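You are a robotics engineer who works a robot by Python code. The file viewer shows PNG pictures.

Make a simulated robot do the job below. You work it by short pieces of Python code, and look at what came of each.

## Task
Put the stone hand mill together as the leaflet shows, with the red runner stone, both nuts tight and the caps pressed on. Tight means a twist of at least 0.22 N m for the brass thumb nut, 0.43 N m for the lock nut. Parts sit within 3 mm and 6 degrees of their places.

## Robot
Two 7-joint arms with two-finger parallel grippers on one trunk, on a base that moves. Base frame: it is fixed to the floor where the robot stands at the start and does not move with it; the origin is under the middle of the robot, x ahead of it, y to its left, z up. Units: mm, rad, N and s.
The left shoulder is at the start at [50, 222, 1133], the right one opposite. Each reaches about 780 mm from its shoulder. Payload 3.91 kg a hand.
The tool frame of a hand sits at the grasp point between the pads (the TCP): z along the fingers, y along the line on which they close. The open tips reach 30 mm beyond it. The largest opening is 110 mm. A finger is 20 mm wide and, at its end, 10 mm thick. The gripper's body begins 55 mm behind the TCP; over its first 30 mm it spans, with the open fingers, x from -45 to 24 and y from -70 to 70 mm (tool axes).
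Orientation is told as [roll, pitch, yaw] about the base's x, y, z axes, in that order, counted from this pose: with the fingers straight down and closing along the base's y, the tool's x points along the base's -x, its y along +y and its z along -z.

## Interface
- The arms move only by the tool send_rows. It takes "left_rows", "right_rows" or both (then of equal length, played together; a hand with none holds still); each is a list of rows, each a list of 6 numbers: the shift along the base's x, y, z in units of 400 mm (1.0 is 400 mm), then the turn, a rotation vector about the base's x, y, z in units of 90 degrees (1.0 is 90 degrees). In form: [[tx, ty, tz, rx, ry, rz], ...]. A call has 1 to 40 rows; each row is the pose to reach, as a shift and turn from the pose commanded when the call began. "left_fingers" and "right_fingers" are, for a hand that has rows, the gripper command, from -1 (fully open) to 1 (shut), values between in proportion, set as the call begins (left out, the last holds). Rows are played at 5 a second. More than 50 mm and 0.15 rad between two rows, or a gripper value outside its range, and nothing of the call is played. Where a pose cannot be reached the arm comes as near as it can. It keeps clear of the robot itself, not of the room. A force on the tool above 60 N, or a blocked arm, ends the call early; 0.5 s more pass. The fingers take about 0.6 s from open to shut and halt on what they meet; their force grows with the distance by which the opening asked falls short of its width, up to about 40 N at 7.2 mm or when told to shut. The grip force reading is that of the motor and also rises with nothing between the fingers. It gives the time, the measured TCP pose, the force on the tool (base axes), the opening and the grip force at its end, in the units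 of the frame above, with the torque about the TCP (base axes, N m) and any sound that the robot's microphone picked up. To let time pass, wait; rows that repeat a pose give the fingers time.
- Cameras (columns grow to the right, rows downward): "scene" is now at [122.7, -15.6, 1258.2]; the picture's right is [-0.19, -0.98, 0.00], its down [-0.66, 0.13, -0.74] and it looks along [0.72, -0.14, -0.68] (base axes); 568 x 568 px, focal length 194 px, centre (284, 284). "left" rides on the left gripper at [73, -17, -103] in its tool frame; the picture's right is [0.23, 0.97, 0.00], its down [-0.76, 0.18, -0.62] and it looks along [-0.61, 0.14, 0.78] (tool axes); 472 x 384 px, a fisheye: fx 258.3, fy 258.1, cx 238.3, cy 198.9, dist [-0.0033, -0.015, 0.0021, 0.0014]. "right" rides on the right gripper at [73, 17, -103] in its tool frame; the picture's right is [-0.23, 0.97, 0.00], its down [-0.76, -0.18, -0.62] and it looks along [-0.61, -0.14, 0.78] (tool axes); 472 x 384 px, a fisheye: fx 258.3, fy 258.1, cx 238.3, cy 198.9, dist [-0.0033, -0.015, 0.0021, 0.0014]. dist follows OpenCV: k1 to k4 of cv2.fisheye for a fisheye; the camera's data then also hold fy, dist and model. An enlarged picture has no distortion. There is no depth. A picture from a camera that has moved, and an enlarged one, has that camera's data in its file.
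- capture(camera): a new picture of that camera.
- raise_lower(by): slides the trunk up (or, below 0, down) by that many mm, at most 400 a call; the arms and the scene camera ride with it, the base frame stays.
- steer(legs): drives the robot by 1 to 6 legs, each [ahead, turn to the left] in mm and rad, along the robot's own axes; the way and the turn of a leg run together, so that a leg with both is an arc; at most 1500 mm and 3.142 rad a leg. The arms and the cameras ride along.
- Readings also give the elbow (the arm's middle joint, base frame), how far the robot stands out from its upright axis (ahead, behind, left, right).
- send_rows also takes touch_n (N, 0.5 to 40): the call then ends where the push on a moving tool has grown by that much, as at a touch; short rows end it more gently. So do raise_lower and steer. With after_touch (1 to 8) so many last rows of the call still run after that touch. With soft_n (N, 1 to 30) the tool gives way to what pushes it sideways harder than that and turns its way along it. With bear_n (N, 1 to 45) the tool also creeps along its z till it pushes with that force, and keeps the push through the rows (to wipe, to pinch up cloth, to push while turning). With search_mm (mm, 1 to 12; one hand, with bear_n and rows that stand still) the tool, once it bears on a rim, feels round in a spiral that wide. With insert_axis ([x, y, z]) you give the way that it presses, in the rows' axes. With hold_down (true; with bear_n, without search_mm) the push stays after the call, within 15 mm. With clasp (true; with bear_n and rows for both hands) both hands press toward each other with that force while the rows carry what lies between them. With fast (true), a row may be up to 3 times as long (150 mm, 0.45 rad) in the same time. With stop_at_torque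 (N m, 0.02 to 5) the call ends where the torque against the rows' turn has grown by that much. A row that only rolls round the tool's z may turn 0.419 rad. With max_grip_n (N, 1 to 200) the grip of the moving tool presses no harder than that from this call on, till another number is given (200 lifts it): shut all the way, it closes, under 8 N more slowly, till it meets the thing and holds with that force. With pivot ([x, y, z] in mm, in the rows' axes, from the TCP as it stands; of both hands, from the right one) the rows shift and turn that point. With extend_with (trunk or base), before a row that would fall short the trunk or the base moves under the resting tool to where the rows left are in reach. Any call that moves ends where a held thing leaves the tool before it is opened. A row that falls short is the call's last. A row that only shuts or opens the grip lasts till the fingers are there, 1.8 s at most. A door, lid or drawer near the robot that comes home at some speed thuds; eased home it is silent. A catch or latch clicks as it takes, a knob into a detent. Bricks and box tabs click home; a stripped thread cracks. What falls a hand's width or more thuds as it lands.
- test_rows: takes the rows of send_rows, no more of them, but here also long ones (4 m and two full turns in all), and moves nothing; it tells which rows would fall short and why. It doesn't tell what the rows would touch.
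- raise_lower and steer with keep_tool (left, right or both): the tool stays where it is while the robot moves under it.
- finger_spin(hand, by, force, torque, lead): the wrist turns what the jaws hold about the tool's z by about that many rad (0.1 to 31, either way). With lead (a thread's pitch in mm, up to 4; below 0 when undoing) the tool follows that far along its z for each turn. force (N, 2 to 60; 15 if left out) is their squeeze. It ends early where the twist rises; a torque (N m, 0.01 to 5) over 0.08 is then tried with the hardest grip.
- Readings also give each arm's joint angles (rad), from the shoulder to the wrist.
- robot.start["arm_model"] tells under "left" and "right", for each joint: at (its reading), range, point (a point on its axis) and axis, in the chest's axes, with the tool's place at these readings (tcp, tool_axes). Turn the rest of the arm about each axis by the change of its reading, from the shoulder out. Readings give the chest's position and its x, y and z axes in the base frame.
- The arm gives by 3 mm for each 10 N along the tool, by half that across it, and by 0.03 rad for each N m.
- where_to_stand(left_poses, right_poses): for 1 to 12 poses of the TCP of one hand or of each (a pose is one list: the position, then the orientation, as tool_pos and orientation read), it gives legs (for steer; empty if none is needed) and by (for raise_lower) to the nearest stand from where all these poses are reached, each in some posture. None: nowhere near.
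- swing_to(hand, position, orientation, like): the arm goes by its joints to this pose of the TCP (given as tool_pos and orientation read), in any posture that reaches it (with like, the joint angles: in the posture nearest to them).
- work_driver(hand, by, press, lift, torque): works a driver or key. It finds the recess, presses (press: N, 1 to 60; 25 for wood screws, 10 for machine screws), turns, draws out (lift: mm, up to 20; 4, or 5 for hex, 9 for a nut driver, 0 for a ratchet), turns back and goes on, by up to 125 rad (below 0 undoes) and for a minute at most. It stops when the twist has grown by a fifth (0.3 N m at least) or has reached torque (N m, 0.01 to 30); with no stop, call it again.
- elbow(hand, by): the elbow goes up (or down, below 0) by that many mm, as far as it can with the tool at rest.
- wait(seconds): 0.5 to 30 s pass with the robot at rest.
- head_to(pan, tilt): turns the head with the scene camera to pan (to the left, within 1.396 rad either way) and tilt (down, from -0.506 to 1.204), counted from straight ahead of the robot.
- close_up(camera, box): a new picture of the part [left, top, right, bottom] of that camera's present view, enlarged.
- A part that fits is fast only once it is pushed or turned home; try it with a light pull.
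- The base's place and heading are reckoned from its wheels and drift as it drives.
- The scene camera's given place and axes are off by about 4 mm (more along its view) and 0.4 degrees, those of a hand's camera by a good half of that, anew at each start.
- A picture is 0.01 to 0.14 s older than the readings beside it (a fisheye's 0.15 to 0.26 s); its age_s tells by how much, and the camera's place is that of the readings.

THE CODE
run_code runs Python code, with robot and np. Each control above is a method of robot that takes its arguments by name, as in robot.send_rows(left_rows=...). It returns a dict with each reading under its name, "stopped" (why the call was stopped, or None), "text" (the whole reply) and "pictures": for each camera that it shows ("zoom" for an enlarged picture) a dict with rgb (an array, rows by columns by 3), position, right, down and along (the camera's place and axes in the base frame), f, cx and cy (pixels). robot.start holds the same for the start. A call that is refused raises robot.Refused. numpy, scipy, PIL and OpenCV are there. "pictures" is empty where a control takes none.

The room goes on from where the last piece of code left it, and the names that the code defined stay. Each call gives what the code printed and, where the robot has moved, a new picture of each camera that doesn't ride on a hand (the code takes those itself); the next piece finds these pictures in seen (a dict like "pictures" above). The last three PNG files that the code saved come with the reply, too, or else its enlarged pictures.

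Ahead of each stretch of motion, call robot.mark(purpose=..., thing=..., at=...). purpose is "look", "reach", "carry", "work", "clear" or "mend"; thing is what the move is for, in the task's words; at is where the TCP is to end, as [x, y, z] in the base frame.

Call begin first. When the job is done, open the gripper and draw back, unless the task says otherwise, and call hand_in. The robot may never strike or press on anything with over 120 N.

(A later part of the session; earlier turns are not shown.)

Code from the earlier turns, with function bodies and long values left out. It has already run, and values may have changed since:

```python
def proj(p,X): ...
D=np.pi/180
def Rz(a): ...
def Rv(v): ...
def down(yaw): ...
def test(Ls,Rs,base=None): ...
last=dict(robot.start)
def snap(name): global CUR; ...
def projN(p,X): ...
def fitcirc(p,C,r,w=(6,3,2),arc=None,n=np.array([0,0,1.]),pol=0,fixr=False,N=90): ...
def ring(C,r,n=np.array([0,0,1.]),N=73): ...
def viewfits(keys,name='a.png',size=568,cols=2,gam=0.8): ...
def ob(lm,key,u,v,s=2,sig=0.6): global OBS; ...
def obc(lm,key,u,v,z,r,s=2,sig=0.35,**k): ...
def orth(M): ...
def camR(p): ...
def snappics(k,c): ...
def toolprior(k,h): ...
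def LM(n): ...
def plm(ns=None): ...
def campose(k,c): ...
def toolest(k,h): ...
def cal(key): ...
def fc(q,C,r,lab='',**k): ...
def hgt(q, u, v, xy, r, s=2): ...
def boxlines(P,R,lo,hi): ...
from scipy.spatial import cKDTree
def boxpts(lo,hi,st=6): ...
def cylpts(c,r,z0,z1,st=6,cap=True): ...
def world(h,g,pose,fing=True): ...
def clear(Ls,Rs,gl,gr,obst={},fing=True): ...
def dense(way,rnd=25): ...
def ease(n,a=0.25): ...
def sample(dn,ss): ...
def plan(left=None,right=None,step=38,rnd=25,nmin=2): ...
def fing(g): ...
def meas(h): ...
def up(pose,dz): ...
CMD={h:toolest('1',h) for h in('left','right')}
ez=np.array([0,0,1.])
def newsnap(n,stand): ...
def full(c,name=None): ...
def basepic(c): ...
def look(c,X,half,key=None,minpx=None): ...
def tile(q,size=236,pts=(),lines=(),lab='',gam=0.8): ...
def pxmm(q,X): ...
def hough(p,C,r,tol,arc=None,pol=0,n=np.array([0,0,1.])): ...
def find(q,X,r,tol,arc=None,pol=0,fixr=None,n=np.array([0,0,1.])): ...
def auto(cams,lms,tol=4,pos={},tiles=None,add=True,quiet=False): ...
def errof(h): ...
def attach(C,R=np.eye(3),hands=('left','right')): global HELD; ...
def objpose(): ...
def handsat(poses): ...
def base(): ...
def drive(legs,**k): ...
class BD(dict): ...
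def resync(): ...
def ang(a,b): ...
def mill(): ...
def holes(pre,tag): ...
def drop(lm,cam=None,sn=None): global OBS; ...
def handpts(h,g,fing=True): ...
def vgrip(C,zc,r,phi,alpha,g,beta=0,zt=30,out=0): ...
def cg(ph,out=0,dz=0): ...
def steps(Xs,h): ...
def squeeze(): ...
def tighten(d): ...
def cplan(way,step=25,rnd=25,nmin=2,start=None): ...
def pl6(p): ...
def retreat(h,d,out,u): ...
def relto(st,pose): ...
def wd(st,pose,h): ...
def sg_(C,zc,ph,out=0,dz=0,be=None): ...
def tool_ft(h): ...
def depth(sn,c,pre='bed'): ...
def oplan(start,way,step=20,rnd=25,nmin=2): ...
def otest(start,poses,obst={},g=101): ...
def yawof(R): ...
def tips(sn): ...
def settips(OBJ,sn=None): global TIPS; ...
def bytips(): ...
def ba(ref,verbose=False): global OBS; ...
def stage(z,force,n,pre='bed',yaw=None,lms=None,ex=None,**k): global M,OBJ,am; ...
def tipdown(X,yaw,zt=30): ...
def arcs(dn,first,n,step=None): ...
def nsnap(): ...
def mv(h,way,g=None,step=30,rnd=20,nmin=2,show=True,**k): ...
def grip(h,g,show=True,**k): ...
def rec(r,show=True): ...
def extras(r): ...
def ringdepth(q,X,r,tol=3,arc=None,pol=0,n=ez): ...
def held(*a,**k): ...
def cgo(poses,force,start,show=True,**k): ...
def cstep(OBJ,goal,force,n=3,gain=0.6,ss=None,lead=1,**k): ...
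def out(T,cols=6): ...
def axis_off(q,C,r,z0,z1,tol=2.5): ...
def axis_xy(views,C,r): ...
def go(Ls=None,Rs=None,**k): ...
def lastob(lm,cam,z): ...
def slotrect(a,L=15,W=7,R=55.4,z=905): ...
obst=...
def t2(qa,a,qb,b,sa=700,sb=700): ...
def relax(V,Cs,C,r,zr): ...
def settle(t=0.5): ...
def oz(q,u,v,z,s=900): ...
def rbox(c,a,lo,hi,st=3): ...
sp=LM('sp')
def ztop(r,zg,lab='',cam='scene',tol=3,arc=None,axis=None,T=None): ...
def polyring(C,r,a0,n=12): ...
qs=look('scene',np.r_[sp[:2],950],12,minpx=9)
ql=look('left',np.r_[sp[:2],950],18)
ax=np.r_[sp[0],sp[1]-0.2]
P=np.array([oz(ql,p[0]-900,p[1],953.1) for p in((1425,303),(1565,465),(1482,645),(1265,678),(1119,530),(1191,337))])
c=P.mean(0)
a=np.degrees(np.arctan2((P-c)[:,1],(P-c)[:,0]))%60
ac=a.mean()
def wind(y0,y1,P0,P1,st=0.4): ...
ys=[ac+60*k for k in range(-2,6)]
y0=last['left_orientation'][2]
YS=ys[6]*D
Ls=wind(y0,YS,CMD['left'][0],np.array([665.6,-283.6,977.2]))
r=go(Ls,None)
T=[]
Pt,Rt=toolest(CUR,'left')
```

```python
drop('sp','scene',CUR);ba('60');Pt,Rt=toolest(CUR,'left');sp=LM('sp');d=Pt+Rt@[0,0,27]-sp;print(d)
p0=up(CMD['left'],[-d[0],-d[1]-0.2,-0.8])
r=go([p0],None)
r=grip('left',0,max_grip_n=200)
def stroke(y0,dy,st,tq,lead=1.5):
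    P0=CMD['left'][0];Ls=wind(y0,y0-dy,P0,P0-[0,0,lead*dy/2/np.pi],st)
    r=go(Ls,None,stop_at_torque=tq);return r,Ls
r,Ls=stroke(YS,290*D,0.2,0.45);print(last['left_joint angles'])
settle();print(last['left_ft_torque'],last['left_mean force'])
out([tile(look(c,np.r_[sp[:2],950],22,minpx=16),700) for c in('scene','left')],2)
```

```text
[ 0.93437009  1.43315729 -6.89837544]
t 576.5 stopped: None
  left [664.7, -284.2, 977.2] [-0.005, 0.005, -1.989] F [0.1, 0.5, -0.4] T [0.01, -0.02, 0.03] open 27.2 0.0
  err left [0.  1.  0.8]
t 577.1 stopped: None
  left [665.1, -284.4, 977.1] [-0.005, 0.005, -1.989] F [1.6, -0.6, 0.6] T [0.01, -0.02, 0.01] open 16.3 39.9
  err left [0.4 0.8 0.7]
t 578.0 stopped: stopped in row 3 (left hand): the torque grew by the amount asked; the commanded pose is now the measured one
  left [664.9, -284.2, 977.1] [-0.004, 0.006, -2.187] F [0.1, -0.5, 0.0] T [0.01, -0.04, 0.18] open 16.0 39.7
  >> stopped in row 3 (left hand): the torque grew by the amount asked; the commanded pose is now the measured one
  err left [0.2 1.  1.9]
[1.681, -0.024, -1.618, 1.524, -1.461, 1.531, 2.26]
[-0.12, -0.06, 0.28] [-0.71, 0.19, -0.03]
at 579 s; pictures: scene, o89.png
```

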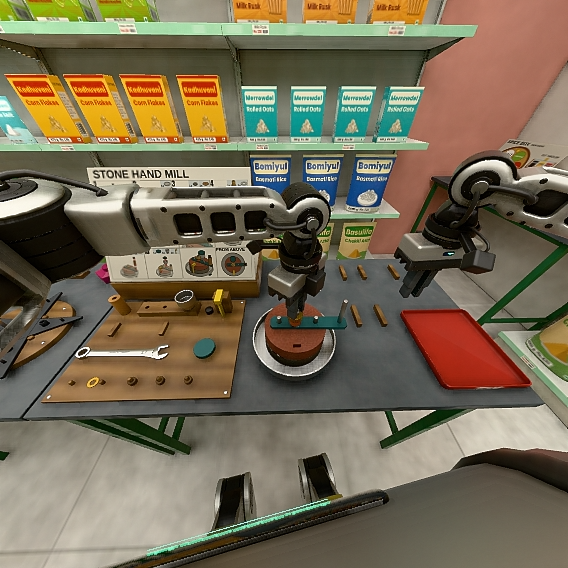

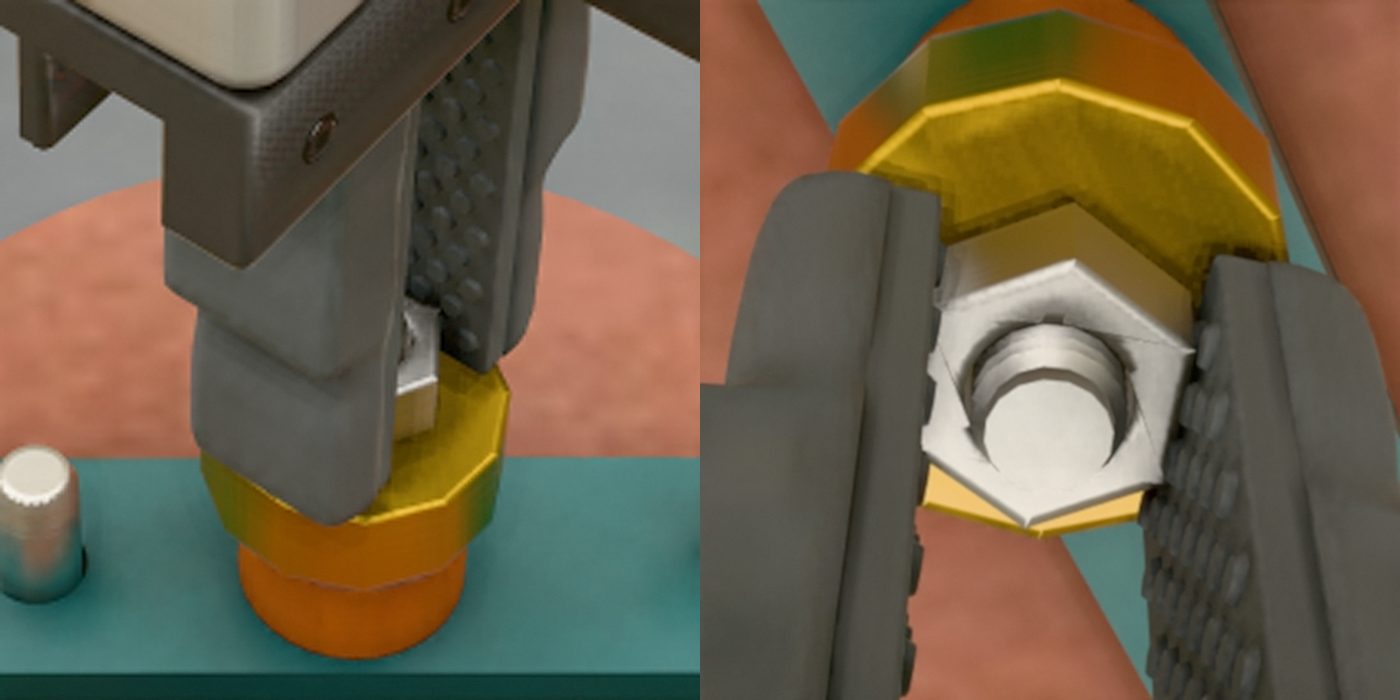

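```python
def nutstate(lab=''):
    q=look('left',np.r_[sp[:2],951],16);return tile(q,470,lab=lab)
T=[nutstate('0')]
for i in range(3):
    tz=last['left_ft_torque'][2];P0,R0_=CMD['left']
    Ls=[(P0-[0,0,0.012*k],Rz(-0.04*k)@R0_) for k in(1,2,3,3,3)]
    r=go(Ls,None,stop_at_torque=max(0.08,0.66-tz));settle();print('   rest',last['left_ft_torque'],last['left_opening'],last['left_orientation'])
    T.append(nutstate(str(i+1)))
    if r['stopped'] or last['left_ft_torque'][2]>0.6: break
out(T,4)
```

```text
t 580.0 stopped: None
  left [665.0, -283.9, 977.1] [0.0, 0.005, -2.295] F [0.2, 0.3, 0.2] T [-0.02, 0.0, 0.41] open 17.3 40.2
  err left [0.1 0.3 0. ]
   rest [0.01, 0.04, 0.45] 17.3 [0.0, 0.005, -2.295]
t 581.6 stopped: None
  left [664.9, -283.9, 977.1] [-0.002, 0.004, -2.42] F [-1.3, 3.3, 0.5] T [0.02, 0.01, 0.38] open 17.8 40.2
  err left [0.  0.3 0.1]
   rest [-0.02, -0.01, 0.31] 17.8 [0.0, 0.004, -2.421]
t 583.2 stopped: None
  left [664.7, -283.9, 977.1] [-0.001, 0.004, -2.54] F [-0.2, -0.7, 0.1] T [-0.01, 0.03, 0.24] open 18.3 39.5
  err left [-0.2  0.3  0.1]
   rest [0.01, 0.02, 0.21] 18.3 [0.001, 0.004, -2.54]
at 584 s; pictures: scene, o90.png
```

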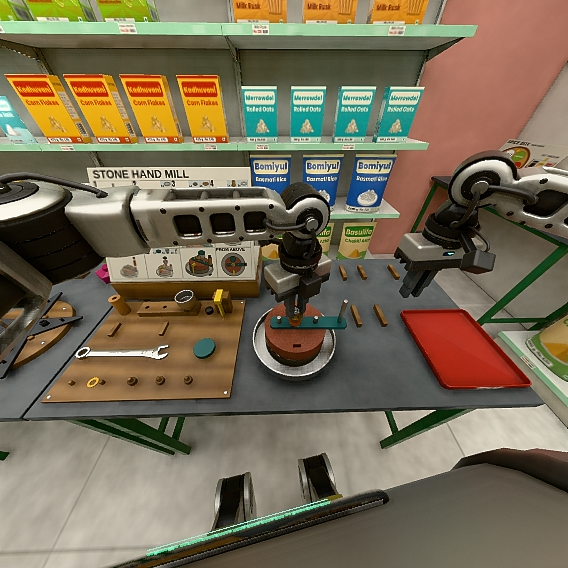

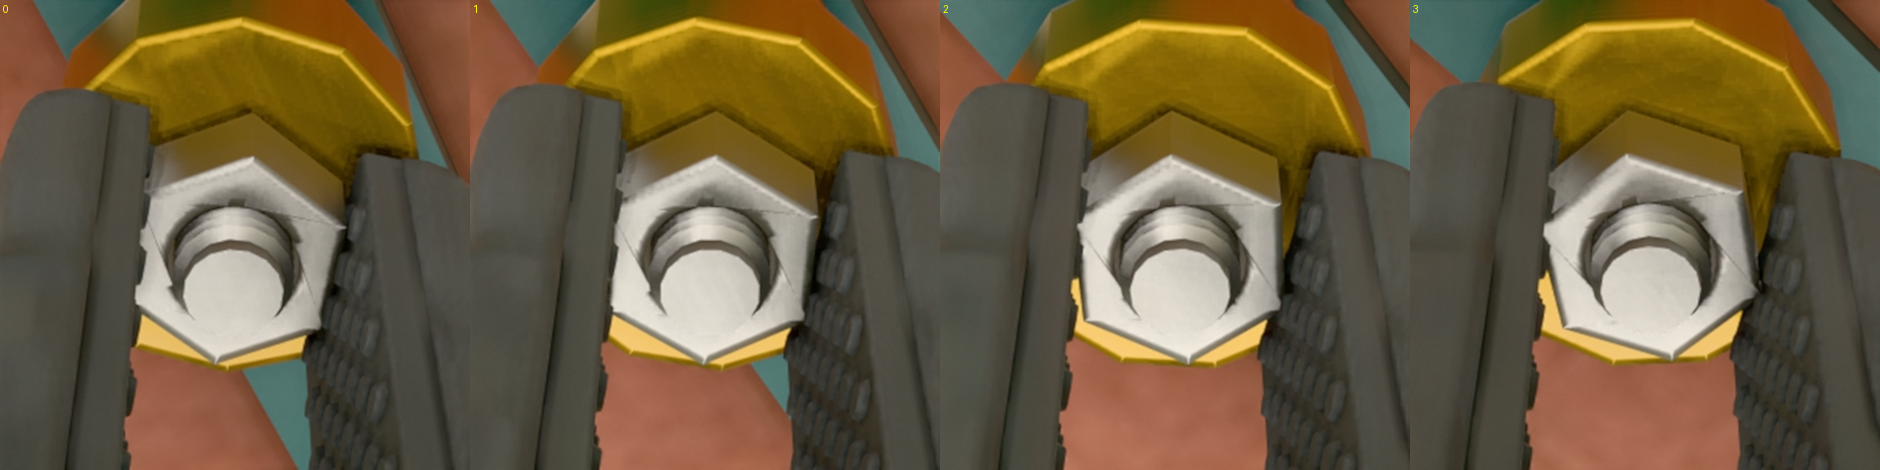

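```python
q=look('left',np.r_[sp[:2],951],16,key='nutL3');t_=tile(q,600)
qa=look('scene',[608,200,832],25,minpx=14,key='wrS1');qb=look('scene',[615,120,832],105,key='wrS2')
out([t_,tile(qa,600),tile(qb,600)],3)
```

```text
at 584 s; pictures: o91.png
```

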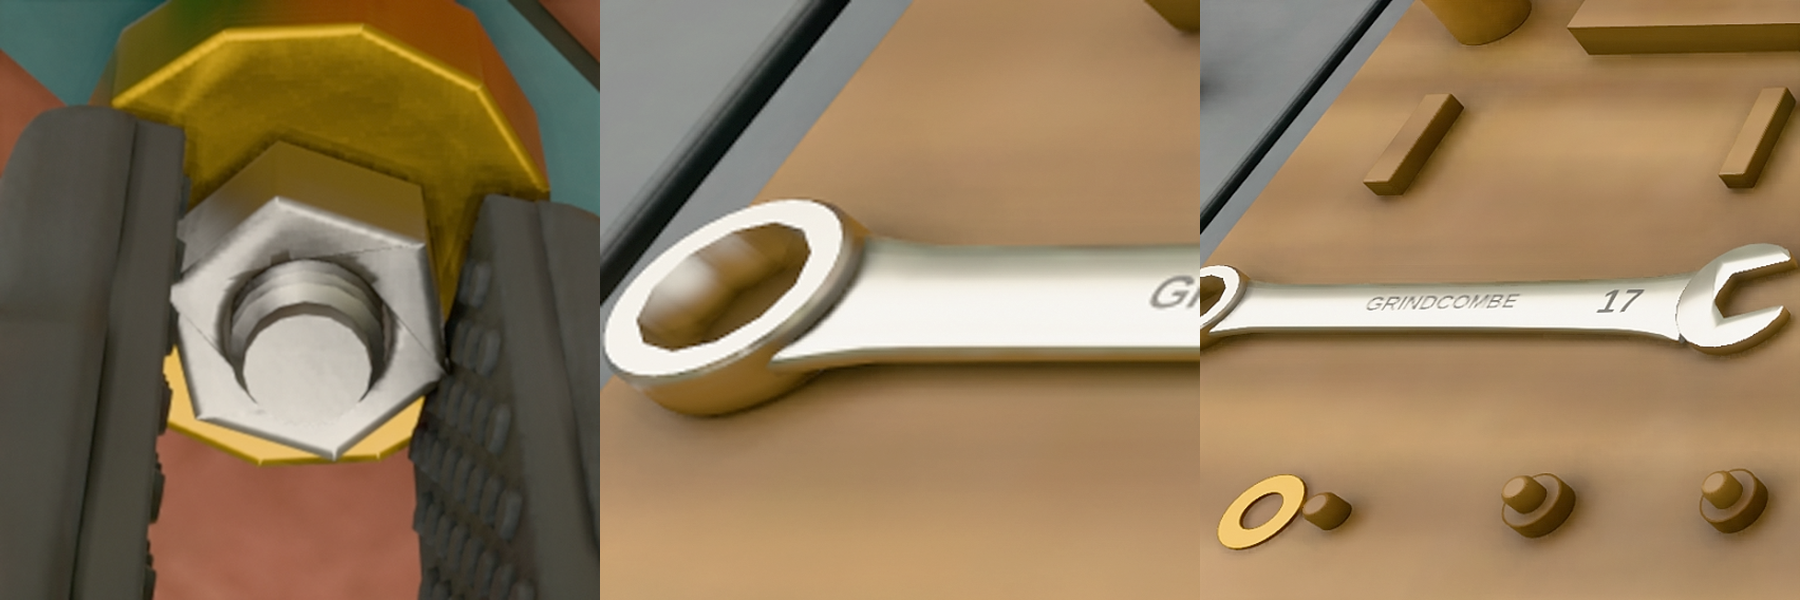

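```python
q=cal('nutL3')
P=np.array([oz(q,*p,953.0,600) for p in((277,196),(425,245),(448,372),(335,460),(197,419),(171,290))]);c=P.mean(0)
a=np.degrees(np.arctan2((P-c)[:,1],(P-c)[:,0]))%60;print(c,np.linalg.norm(P-c,axis=1).round(1),a.round(1))
qb=cal('wrS2');print([oz(qb,*p,834,600).round(1) for p in((516,293),(589,262),(585,307),(420,300),(230,303),(10,292))])
X=oz(qb,520,297,834,600);qc=look('scene',X,28,minpx=14,key='wrS3');out([tile(qc,900)])
```

```text
[ 665.11149254 -284.89716376  953.        ] [9.9 9.7 9.6 9.9 9.9 9.3] [58.8 58.  59.6 57.5 58.3 57.6]
[array([620. ,  44.9, 834. ]), array([632.8,  25.3, 834. ]), array([616.1,  18.3, 834. ]), array([615.7,  76.7, 834. ]), array([611.2, 141.8, 834. ]), array([611.1, 221.1, 834. ])]
at 584 s; pictures: o92.png
```

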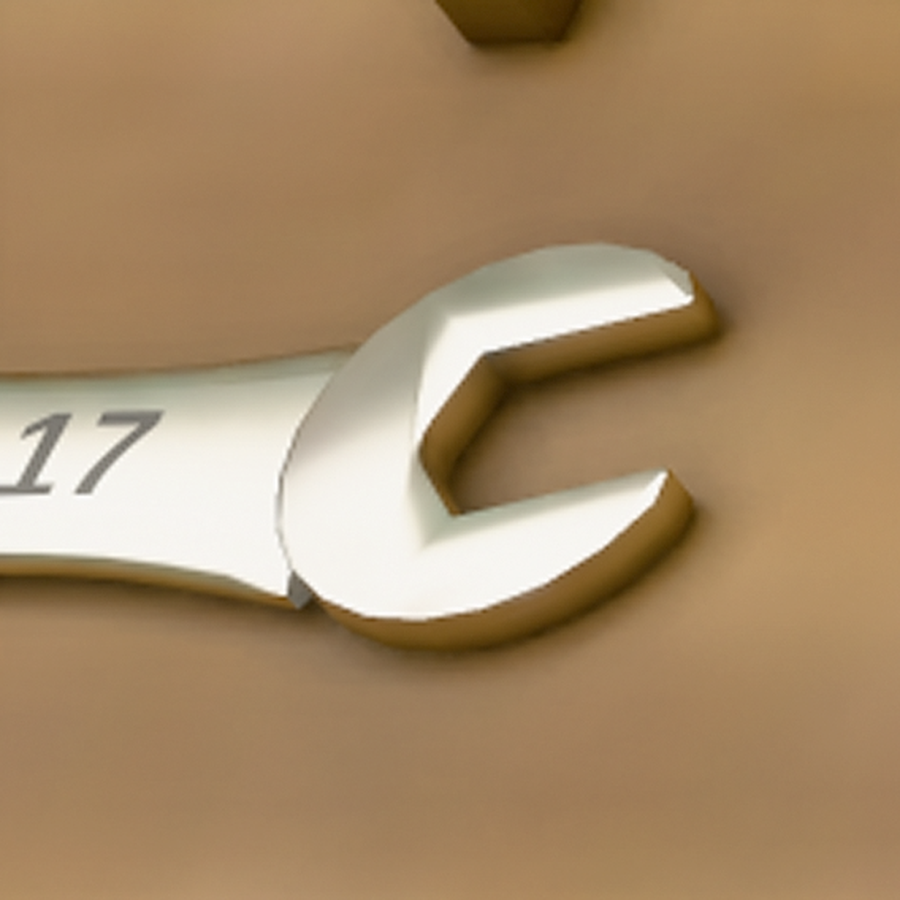

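```python
qc=cal('wrS3');b=oz(qc,720,333,827.3)
zs=np.arange(830,837,.25);zt=zs[np.argmin([np.linalg.norm((oz(qc,694,302,z)-b)[:2]) for z in zs])];print('top',zt)
J=np.array([oz(qc,*p,zt) for p in((483,354),(694,302),(456,516),(668,470),(420,450))]);print(J.round(1))
ju=(J[1]-J[0]+J[3]-J[2]);ju/=np.linalg.norm(ju);jn=np.cross(ez,ju);print('jaw dir',np.arctan2(ju[1],ju[0])/D,'gap',(J[0]-J[2])@jn,(J[1]-J[3])@jn,'len',(J[1]-J[0])@ju,(J[4]-J[0])@ju)
S=np.array([oz(qb,*p,832,600) for p in((60,284),(400,279),(60,326),(400,330))]);print(S.round(1))
sa=(S[0]+S[2])/2;sb=(S[1]+S[3])/2;su=(sb-sa)/np.linalg.norm(sb-sa);print('shank dir',np.arctan2(su[1],su[0])/D,np.linalg.norm(S[0]-S[2]),np.linalg.norm(S[1]-S[3]))
JC=(J[0]+J[2])/2+ju*5.5;print(JC)
GW=sb+su*((JC-sb)@su-52);print(GW)
YW=np.arctan2(su[1],su[0])+np.pi;print(YW/D)
```

```text
top 833.25
[[627.8  43.6 833.2]
 [634.3  25.8 833.2]
 [611.4  37.5 833.2]
 [617.   19.7 833.2]
 [617.8  44.4 833.2]]
jaw dir -71.26922827829783 gap 17.443074463973304 18.28535908408895 len 18.888131167190423 -4.001760758695563
[[615.9 208.2 832. ]
 [624.   90.  832. ]
 [601.  196.1 832. ]
 [605.6  78.8 832. ]]
shank dir -86.89996737940487 19.21655208915952 21.48979246202703
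[621.38373109  35.31494552 833.25      ]
[614.67831254  87.02799546 832.        ]
93.10003262059513
at 584 s; pictures: none, as the robot has not moved
```

```python
robot.mark(purpose='clear',thing='lock nut',at=[665,-284,1005])
r=grip('left',32)
p0=CMD['left'];yc=last['left_orientation'][2]%(2*np.pi);print(yc/D)
way=[up(p0,30),(np.array([645,-160,1005.]),down(170*D)),(np.array([625,-20,965.]),down(120*D)),(np.r_[GW[0],GW[1]-8,905],down(YW+2*D)),tipdown([GW[0],GW[1],850],YW)]
Ls,_=plan(left=way,step=33,rnd=22);c_=clear(Ls,None,32,12,obst);print(len(Ls),test(Ls,None,CMD),c_)
if min(v[0] for v in c_.values())>9:
    robot.mark(purpose='reach',thing='wrench',at=[GW[0],GW[1],858])
    r=go(Ls,None);settle()
    T=[];o=auto(['left'],['bwash','lid'],tiles=T);auto(['scene'],['sp','bwash'],tiles=T);ba('60');print(errof('left'))
    ql=look('left',JC,26,key='wrL1');q2=look('left',GW,30,key='wrL2');qn=look('scene',np.r_[sp[:2],948],14,minpx=10,key='nutS4')
    out(T);out([tile(ql,630),tile(q2,630),tile(qn,630)],3)
```

```text
t 584.3 stopped: None
  left [664.8, -283.9, 977.2] [0.002, 0.004, -2.548] F [-0.3, 0.3, -0.6] T [-0.02, -0.01, 0.01] open 32.2 0.0
  err left [-0.1  0.3  0.2]
214.01035380066622
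30 every row is in reach {'hands': (109.8, 0), 'L-sp': (10.0, 0), 'L-post': (58.0, 0), 'L-leaf': (141.0, 29), 'L-hop': (81.9, 29), 'L-sweep': (84.3, 16), 'L-lid': (84.6, 22), 'L-cap': (125.0, 22), 'L-pegT': (35.9, 29), 'L-pegB': (52.4, 29), 'L-pegN': (106.5, 29), 'L-handle': (101.1, 29)}
t 590.8 stopped: None
  left [615.3, 87.7, 878.9] [0.005, 0.0, 1.625] F [0.1, 0.0, 0.3] T [0.03, 0.02, 0.0] open 32.2 0.1
  err left [ 0.6  0.7 -1.1]
  left bwash off [-1.   5.2] d 22.3 med 0.87 REJ
  scene sp off [ 0.6 -0.1] d 8.9 med 0.2 REJ
  scene bwash off [0.1 0.1] d 21.7 med 0.2 
[ 0.42178814 -0.24143913 -1.12102558]
at 591 s; pictures: scene, o93.png, o94.png
```

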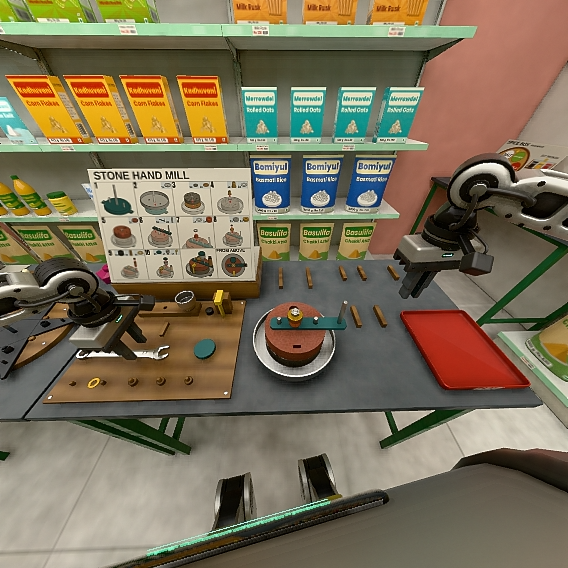

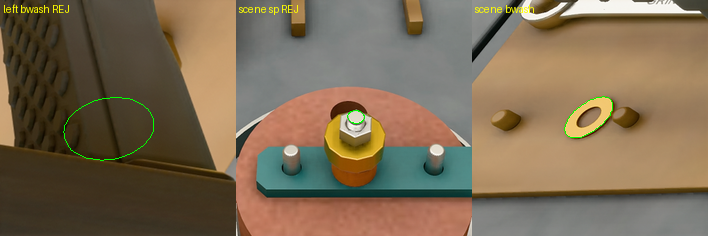

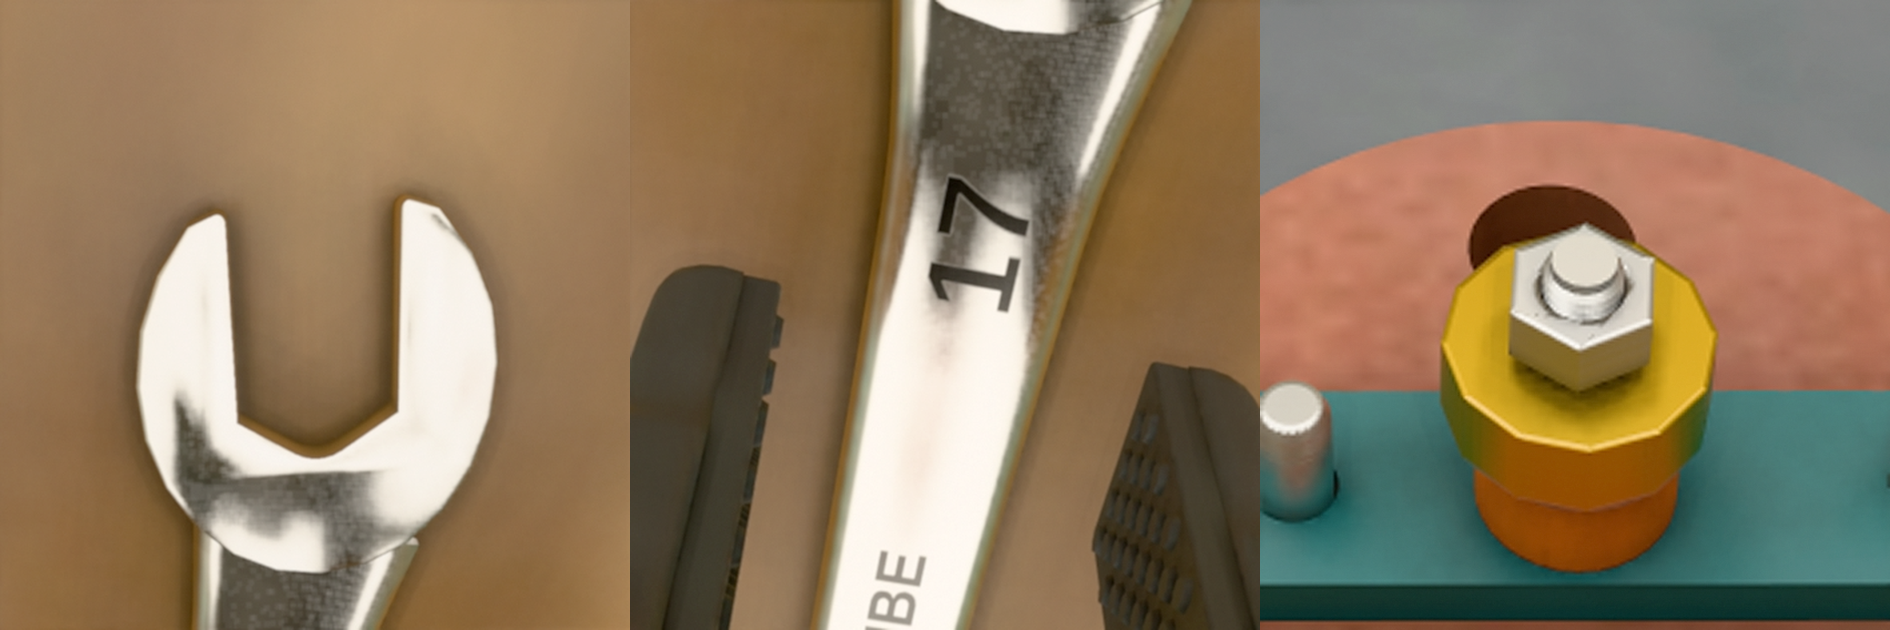

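```python
ql=cal('wrL1');q2=cal('wrL2')
J=np.array([oz(ql,*p,833.25,630) for p in((238,421),(226,220),(398,411),(403,205),(317,457))]);print(J.round(1))
ju=(J[1]-J[0]+J[3]-J[2]);ju/=np.linalg.norm(ju);jn=np.cross(ez,ju);print('jaw dir',np.arctan2(ju[1],ju[0])/D,'gap',(J[0]-J[2])@jn,(J[1]-J[3])@jn,'len',(J[1]-J[0])@ju,(J[4]-J[0])@ju)
S=np.array([oz(q2,p[0]-630,p[1],830.5,630) for p in((812,620),(867,320),(972,620),(1047,330))]);print(S.round(1))
sa=(S[0]+S[2])/2;sb=(S[1]+S[3])/2;su=(sb-sa)/np.linalg.norm(sb-sa);print('shank dir',np.arctan2(su[1],su[0])/D,(S[0]-S[2])@np.cross(ez,su),(S[1]-S[3])@np.cross(ez,su))
JC=(J[0]+J[2])/2+ju*5.5;GW=sb+su*((JC-sb)@su-56);print(JC,GW)
WR0=dict(J=J.copy(),JC=JC.copy(),su=su.copy())
e=errof('left');YW=(np.arctan2(su[1],su[0])+np.pi+93.1*D)/2
r=mv('left',[tipdown(np.r_[GW[:2],838]-e,YW),tipdown(np.r_[GW[:2],825]-e,YW)],step=4,rnd=3,touch_n=3)
if r['stopped']:
    r=go([up(CMD['left'],0.4)],None,gl=0,max_grip_n=200)
WRPICK=CMD['left']
settle()
ql=look('left',JC,26,key='wrL3');out([tile(ql,700),tile(look('left',GW,25),700)],2)
```

```text
[[626.9  42.8 833.2]
 [633.   25.7 833.2]
 [610.2  37.1 833.2]
 [616.2  19.6 833.2]
 [617.3  43.9 833.2]]
jaw dir -70.59923508133669 gap 17.647578507992616 17.853113551038955 len 18.252692619163074 -4.159748063757078
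[[619.9 126.4 830.5]
 [622.9  88.4 830.5]
 [602.1 121.4 830.5]
 [605.   84.4 830.5]]
shank dir -85.55195695958524 18.15898548630609 18.142753899964916
[620.36173479  34.7585327  833.25      ] [613.62708084  90.40382596 830.5       ]
t 593.5 stopped: stopped in row 8 (left hand): the force on the tool changed by as much as was asked; the commanded pose now lies on the row's line, as far along as the tool got
  left [615.0, 90.4, 857.3] [0.002, 0.002, 1.635] F [-0.3, 0.6, 1.0] T [0.0, -0.02, 0.03] open 32.2 0.0
  >> stopped in row 8 (left hand): the force on the tool changed by as much as was asked; the commanded pose now lies on the row's line, as far along as the tool got
  err left [ 1.8 -0.2  1.2]
t 594.0 stopped: None
  left [615.1, 90.5, 857.3] [0.002, 0.002, 1.635] F [0.9, 0.8, 0.3] T [-0.01, 0.01, -0.04] open 18.7 40.4
  err left [ 1.9 -0.1 -0.4]
at 595 s; pictures: scene, o95.png
```

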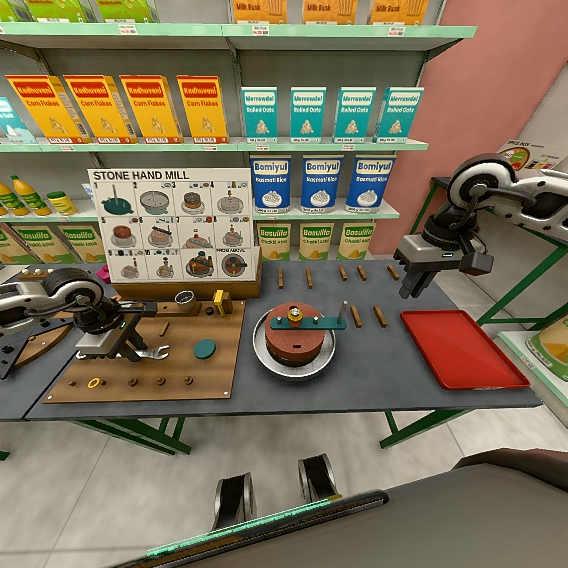

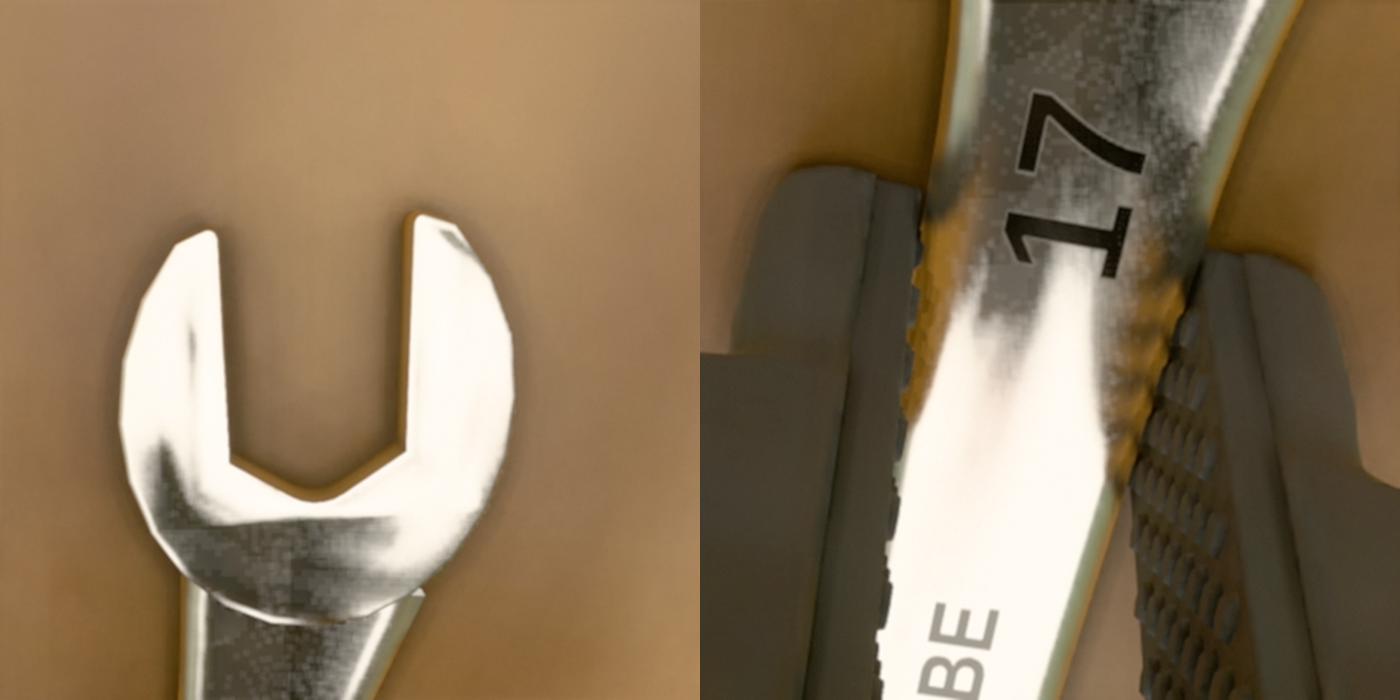

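```python
def jaws(q,px,z,s=700):
    J=np.array([oz(q,*p,z,s) for p in px]);ju=(J[1]-J[0]+J[3]-J[2]);ju/=np.linalg.norm(ju);jn=np.cross(ez,ju)
    print('jaw dir',round(np.arctan2(ju[1],ju[0])/D,1),'gap',((J[0]-J[2])@jn).round(1),((J[1]-J[3])@jn).round(1));return J,ju,(J[0]+J[2])/2+ju*5.8
ql=cal('wrL3');J,ju,JC=jaws(ql,((231,463),(218,238),(405,450),(415,222),(316,501)),833.25)
Pt,Rt=toolest(CUR,'left');Jt=(J-Pt)@Rt;jct=Rt.T@(JC-Pt);jut=Rt.T@ju;print(jct,jut,np.arctan2(jut[1],jut[0])/D)
def wpose(aj,back,zb,c=None):
    c=np.r_[sp[0],sp[1]-0.3] if c is None else c
    v=down(0)@jut;R=down(aj-np.arctan2(v[1],v[0]));return (np.r_[c-back*np.array([np.cos(aj),np.sin(aj)]),zb+6]-R@jct,R)
AJ=58.3*D;tg=wpose(AJ,27,947.5);print(tg[0],np.arctan2(-tg[1][1,0],-tg[1][0,0])/D%360)
wr=np.vstack([boxpts([-142,-15,23],[-110,15,31],5),boxpts([-110,-10,24],[38,10,30],5),boxpts([38,-20,24],[70,20,30],5)])
obst['mill']=np.vstack([cylpts(sp,17,905,943,3),cylpts(sp,10,943,958,2),cylpts(sp,76,860,905,6)])
def wclear(Ls):
    o={}
    for n,Tp in obst.items():
        Tk=cKDTree(Tp);d=[Tk.query(P+wr@R.T)[0].min() for P,R in Ls];o[n]=(round(min(d),1),int(np.argmin(d)))
    Tk=cKDTree(world('right',12,CMD['right'],True));o['right']=round(min(Tk.query(P+wr@R.T)[0].min() for P,R in Ls),1)
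    return o
p0=CMD['left']
way=[up(p0,50),(np.array([610,-60,985.]),down(135*D)),(np.array([600,-230,1010.]),down(190*D)),(tg[0]+[-4,4,28],tg[1]),tg]
Ls,_=plan(left=way,step=30,rnd=22);print(len(Ls),test(Ls,None,CMD));print(clear(Ls,None,19,12,obst));print(wclear(Ls))
arc_=[wpose(AJ-a*D,0,944.8) for a in range(0,261,8)];print(test(arc_,None,CMD)[:300]);print(clear(arc_,None,19,12,obst),wclear(arc_))
```

```text
jaw dir -70.3 gap 17.5 17.9
[56.32946814 -3.36493481 25.25245278] [ 0.96114293 -0.27604818  0.00129082] -16.02450233304997
[ 612.00337936 -347.40860193  978.75245278] 222.27549766695003
37 every row is in reach
{'hands': (69.3, 36), 'L-sp': (45.2, 28), 'L-post': (38.9, 36), 'L-leaf': (137.9, 0), 'L-hop': (77.0, 0), 'L-sweep': (109.5, 13), 'L-lid': (88.1, 9), 'L-cap': (137.9, 9), 'L-pegT': (37.1, 0), 'L-pegB': (50.6, 0), 'L-pegN': (99.5, 0), 'L-handle': (92.0, 0), 'L-mill': (41.7, 28)}
{'sp': (np.float64(6.5), 36), 'post': (np.float64(46.4), 36), 'leaf': (np.float64(155.7), 11), 'hop': (np.float64(86.9), 6), 'sweep': (np.float64(67.3), 11), 'lid': (np.float64(60.7), 6), 'cap': (np.float64(107.1), 7), 'pegT': (np.float64(39.5), 0), 'pegB': (np.float64(51.0), 0), 'pegN': (np.float64(46.6), 0), 'handle': (np.float64(104.9), 0), 'mill': (np.float64(2.6), 36), 'right': np.float64(151.1)}
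every row is in reach
{'hands': (74.0, 32), 'L-sp': (40.4, 15), 'L-post': (45.2, 0), 'L-leaf': (134.2, 26), 'L-hop': (224.5, 22), 'L-sweep': (138.5, 21), 'L-lid': (162.8, 18), 'L-cap': (206.6, 21), 'L-pegT': (308.9, 18), 'L-pegB': (364.6, 18), 'L-pegN': (420.2, 19), 'L-handle': (395.3, 21), 'L-mill': (29.6, 15)} {'sp': (np.float64(0.8), 7), 'post': (np.float64(60.7), 0), 'leaf': (np.float64(26.7), 24), 'hop': (np.float64(108.8), 19), 'sweep': (np.float64(42.2), 19), 'lid': (np.float64(103.1), 15), 'cap': (np.float64(114.0), 19), 'pegT': (np.float64(193.2), 15), 'pegB': (np.float64(251.7), 15), 'pegN': (np.float64(311.0), 15), 'handle': (np.float64(292.5), 18), 'mill': (np.float64(0.5), 18), 'right': np.float64(146.0)}
at 595 s; pictures: scene
```

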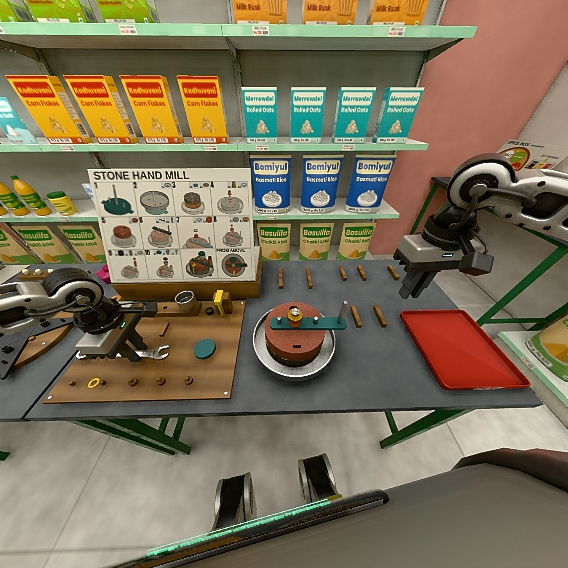

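```python
tg=wpose(AJ,28,948.5)
way=[up(p0,50),(np.array([610,-60,985.]),down(135*D)),(np.array([598,-240,1012.]),down(195*D)),(tg[0]+[-6,-4,28],tg[1]),tg]
Ls,_=plan(left=way,step=33,rnd=22);print(len(Ls),wclear(Ls))
robot.mark(purpose='carry',thing='wrench',at=list(tg[0].round()))
r=go(Ls,None);settle()
Pt,Rt=toolest(CUR,'left');Jw=Pt+Jt@Rt.T
ql=look('left',np.r_[sp[0]-6,sp[1]-10,952],30,key='wrL4');T=[tile(ql,900,lines=[Jw[[1,0,4,2,3]],polyring(np.r_[sp[0],sp[1]-.3,953],9.8,AJ,6)])]
for c in('scene','right'):
    q=look(c,np.r_[sp[0]-10,sp[1]-20,950],35)
    if q:T.append(tile(q,450,lines=[Jw[[1,0,4,2,3]]]))
out(T[:1]);out(T[1:])
```

```text
34 {'sp': (np.float64(7.5), 33), 'post': (np.float64(45.5), 31), 'leaf': (np.float64(155.7), 10), 'hop': (np.float64(86.7), 6), 'sweep': (np.float64(67.3), 10), 'lid': (np.float64(61.2), 6), 'cap': (np.float64(107.1), 7), 'pegT': (np.float64(39.5), 0), 'pegB': (np.float64(51.0), 0), 'pegN': (np.float64(46.6), 0), 'handle': (np.float64(104.9), 0), 'mill': (np.float64(3.5), 33), 'right': np.float64(147.0)}
t 601.6 stopped: None
  left [611.4, -347.7, 980.1] [0.002, 0.001, -2.406] F [0.1, 0.5, -0.7] T [0.04, -0.02, -0.02] open 18.7 40.1
  err left [-0.1  0.6  0.3]
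at 602 s; pictures: scene, o96.png, o97.png
```

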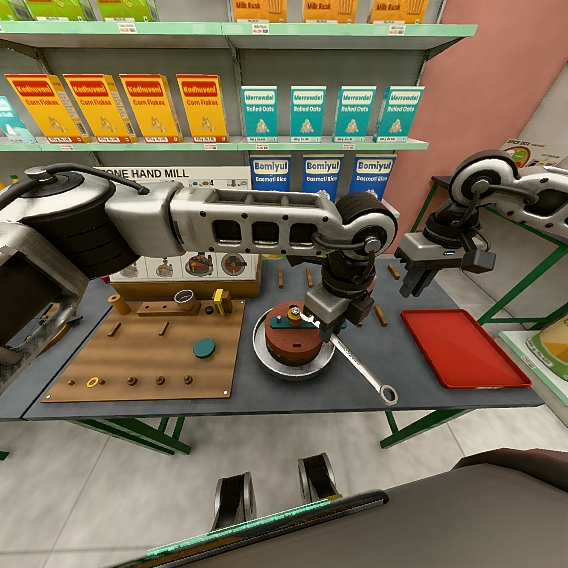

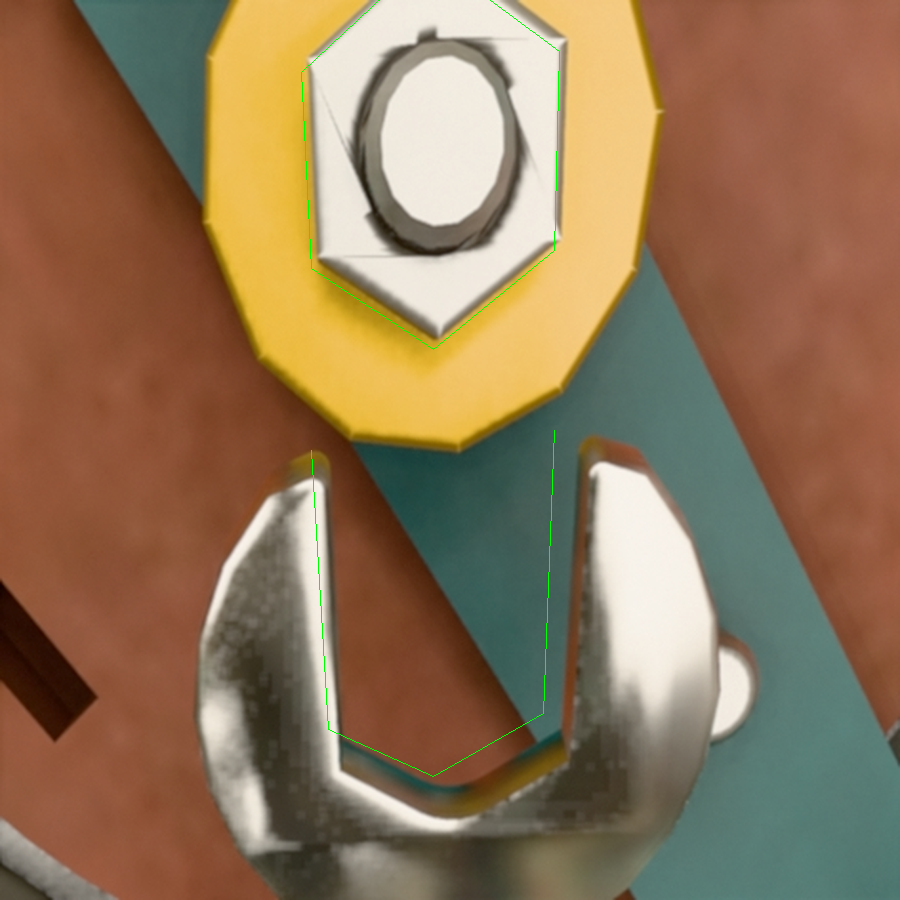

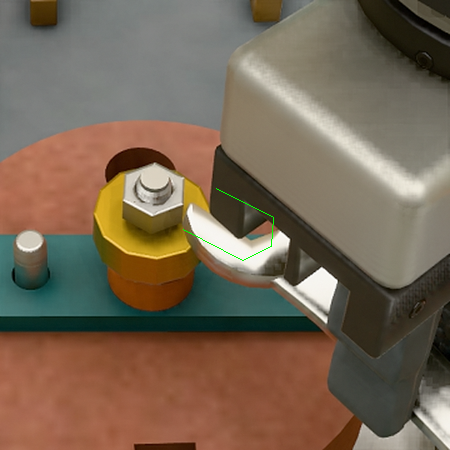

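```python
from scipy.optimize import least_squares
def wfit(q,px,s=900):
    k=q['rgb'].shape[1]/s;uv=np.array(px)*k;Pt,Rt=toolest(CUR,'left')
    def f(p):
        piv=np.array([p[1],0,27.]);Q=Rv([0,p[0],p[2]]);X=Pt+((Jt-piv)@Q.T+piv+[p[3],0,0])@Rt.T
        return np.r_[(projN(q,X)-uv).ravel(),(p[1]-5)/10,p[3]*2,p[2]*100]
    s_=least_squares(f,[0.1,5,0,0]);p=s_.x;piv=np.array([p[1],0,27.]);Q=Rv([0,p[0],p[2]])
    print('tilt',round(p[0]/D,1),'pivot',p[1].round(1),'yaw',round(p[2]/D,1),'slide',p[3].round(1),'res',np.abs(s_.fun[:10]).max().round(1));return (Jt-piv)@Q.T+piv+[p[3],0,0],Q,piv
Jt2,Qw,piv=wfit(cal('wrL4'),((339,772),(323,486),(568,757),(596,470),(452,820)))
print((Jt2-Jt).round(1))
qa=look('scene',[520,-435,935],40,key='ringS1');Pt,Rt=toolest(CUR,'left')
settle(2.0)
ql=look('left',np.r_[sp[0]-6,sp[1]-10,952],30,key='wrL5');qb=look('scene',[520,-435,935],40,key='ringS2');Pt,Rt=toolest(CUR,'left');Jw=Pt+Jt2@Rt.T
out([tile(ql,630,lines=[Jw[[1,0,4,2,3]]]),tile(qa,630),tile(qb,630)],3)
```

```text
tilt 11.5 pivot 1.4 yaw 0.2 slide 0.5 res 1.7
[[ -0.8   0.2  -9.3]
 [ -1.1   0.2 -12.9]
 [ -1.    0.2 -10.3]
 [ -1.3   0.2 -13.9]
 [ -0.8   0.2  -9. ]]
at 604 s; pictures: scene, o98.png
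```

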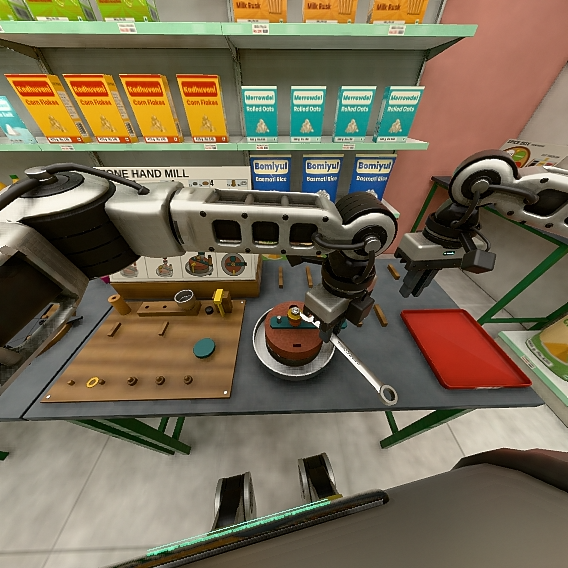

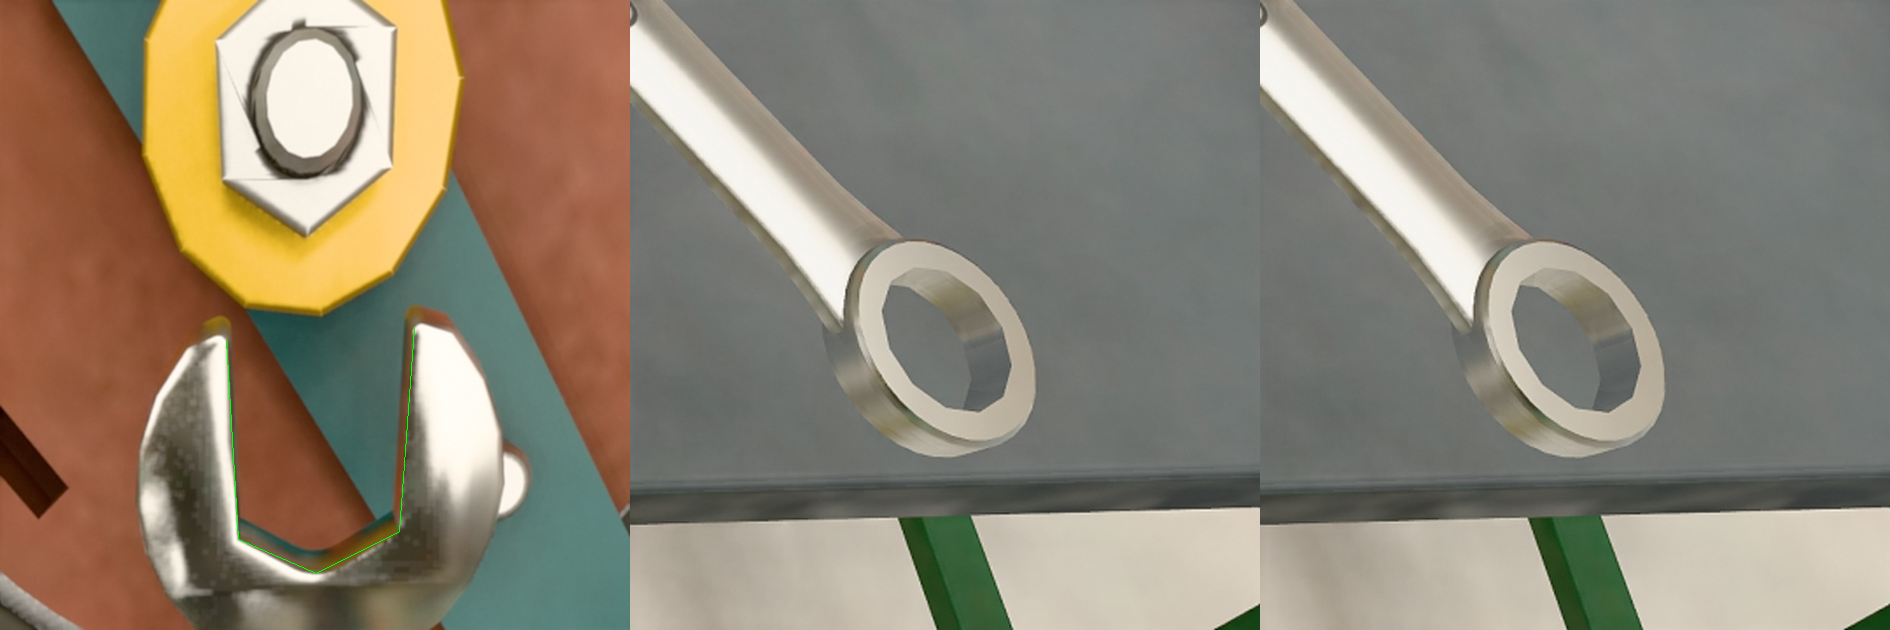

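```python
q1=cal('wrS1');Pp,Rp=toolest(str(int(CUR)-2),'left')
for z in(835.5,836.5,837.5):
    rc=oz(q1,125,288,z,600);rt=Rp.T@(rc-Pp);best=None
    for t in np.arange(0,20,.1):
        X=Pt+Rt@(Rv([0,t*D,0])@(rt-piv)+piv);uv=proj(cal('ringS2'),X)*630/cal('ringS2')['rgb'].shape[1];e_=np.linalg.norm(uv-[323,340])
        if best is None or e_<best[0]:best=(e_,t,X)
    print(z,rt.round(1),best)
q=look('scene',Jw[1],16,minpx=10);out([tile(q,700,lines=[Jw[[1,0,4,2,3]],Jw[[1,0,4,2,3]]+6*(Rt@Qw)[:,2]])])
```

```text
835.5 [-134.     0.1   22.6] (np.float64(26.815569974668534), np.float64(11.5), array([ 514.06101375, -437.31073774,  931.0370198 ]))
836.5 [-132.9    0.7   21.6] (np.float64(17.052575342296045), np.float64(11.8), array([ 515.16627762, -437.04631495,  931.53943573]))
837.5 [-131.8    1.2   20.6] (np.float64(7.380658783174292), np.float64(12.100000000000001), array([ 516.26491031, -436.78789613,  932.05163445]))
at 604 s; pictures: o99.png
```

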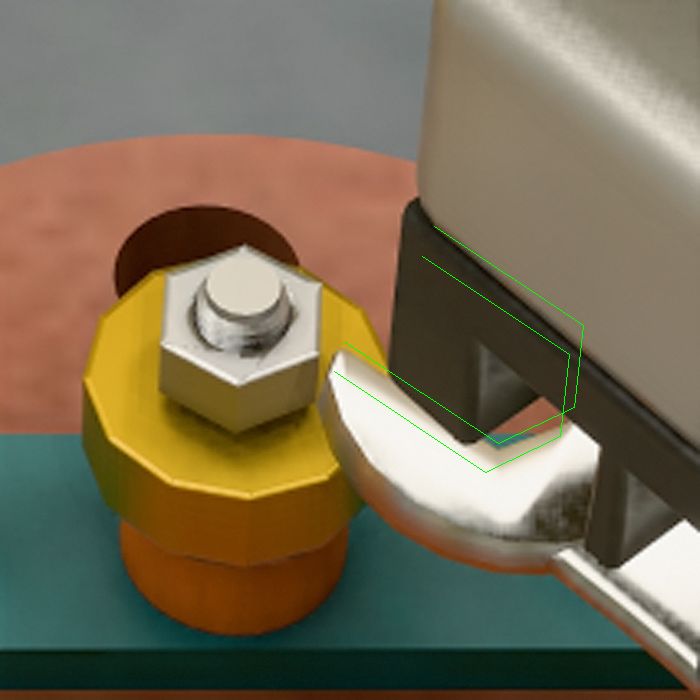

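```python
jct2=Qw@(jct-piv)+piv+[0.5,0,0];jut2=Qw@jut
def wpose(aj,back,zb,side=0,c=None):
    c=np.r_[sp[0],sp[1]-0.3] if c is None else c
    v=down(0)@jut;R=down(aj-np.arctan2(v[1],v[0]))@Qw.T;u_=np.array([np.cos(aj),np.sin(aj)])
    return (np.r_[c-back*u_+side*np.array([-u_[1],u_[0]]),zb+6]-R@jct2,R)
wr0=wr.copy();wr=(wr0-piv)@Qw.T+piv
tg=wpose(AJ,21,945.6);Ls,_=plan(left=[wpose(AJ,26,947),tg],step=12,rnd=4);print(len(Ls),test(Ls,None,CMD),wclear(Ls),clear(Ls,None,19,12,obst))
arc_=[wpose(AJ-a*D,0,944.8) for a in range(0,261,8)];print(test(arc_,None,CMD)[:600]);print(clear(arc_,None,19,12,obst))
```

```text
7 every row is in reach {'sp': (np.float64(2.1), 6), 'post': (np.float64(45.4), 0), 'leaf': (np.float64(205.5), 6), 'hop': (np.float64(299.6), 6), 'sweep': (np.float64(207.6), 6), 'lid': (np.float64(217.4), 6), 'cap': (np.float64(271.1), 6), 'pegT': (np.float64(371.3), 6), 'pegB': (np.float64(434.0), 6), 'pegN': (np.float64(496.4), 6), 'handle': (np.float64(488.0), 6), 'mill': (np.float64(1.2), 6), 'right': np.float64(160.6)} {'hands': (69.1, 0), 'L-sp': (58.2, 6), 'L-post': (38.2, 4), 'L-leaf': (216.9, 6), 'L-hop': (300.0, 6), 'L-sweep': (224.0, 6), 'L-lid': (253.7, 6), 'L-cap': (300.3, 6), 'L-pegT': (384.9, 6), 'L-pegB': (445.3, 6), 'L-pegN': (503.4, 6), 'L-handle': (471.1, 6), 'L-mill': (40.3, 6)}
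every row is in reach
{'hands': (87.0, 0), 'L-sp': (38.2, 14), 'L-post': (45.1, 0), 'L-leaf': (134.6, 26), 'L-hop': (230.0, 21), 'L-sweep': (138.5, 21), 'L-lid': (163.8, 18), 'L-cap': (207.2, 21), 'L-pegT': (311.1, 17), 'L-pegB': (372.6, 17), 'L-pegN': (434.0, 17), 'L-handle': (411.1, 22), 'L-mill': (30.4, 15)}
at 604 s; pictures: scene
```

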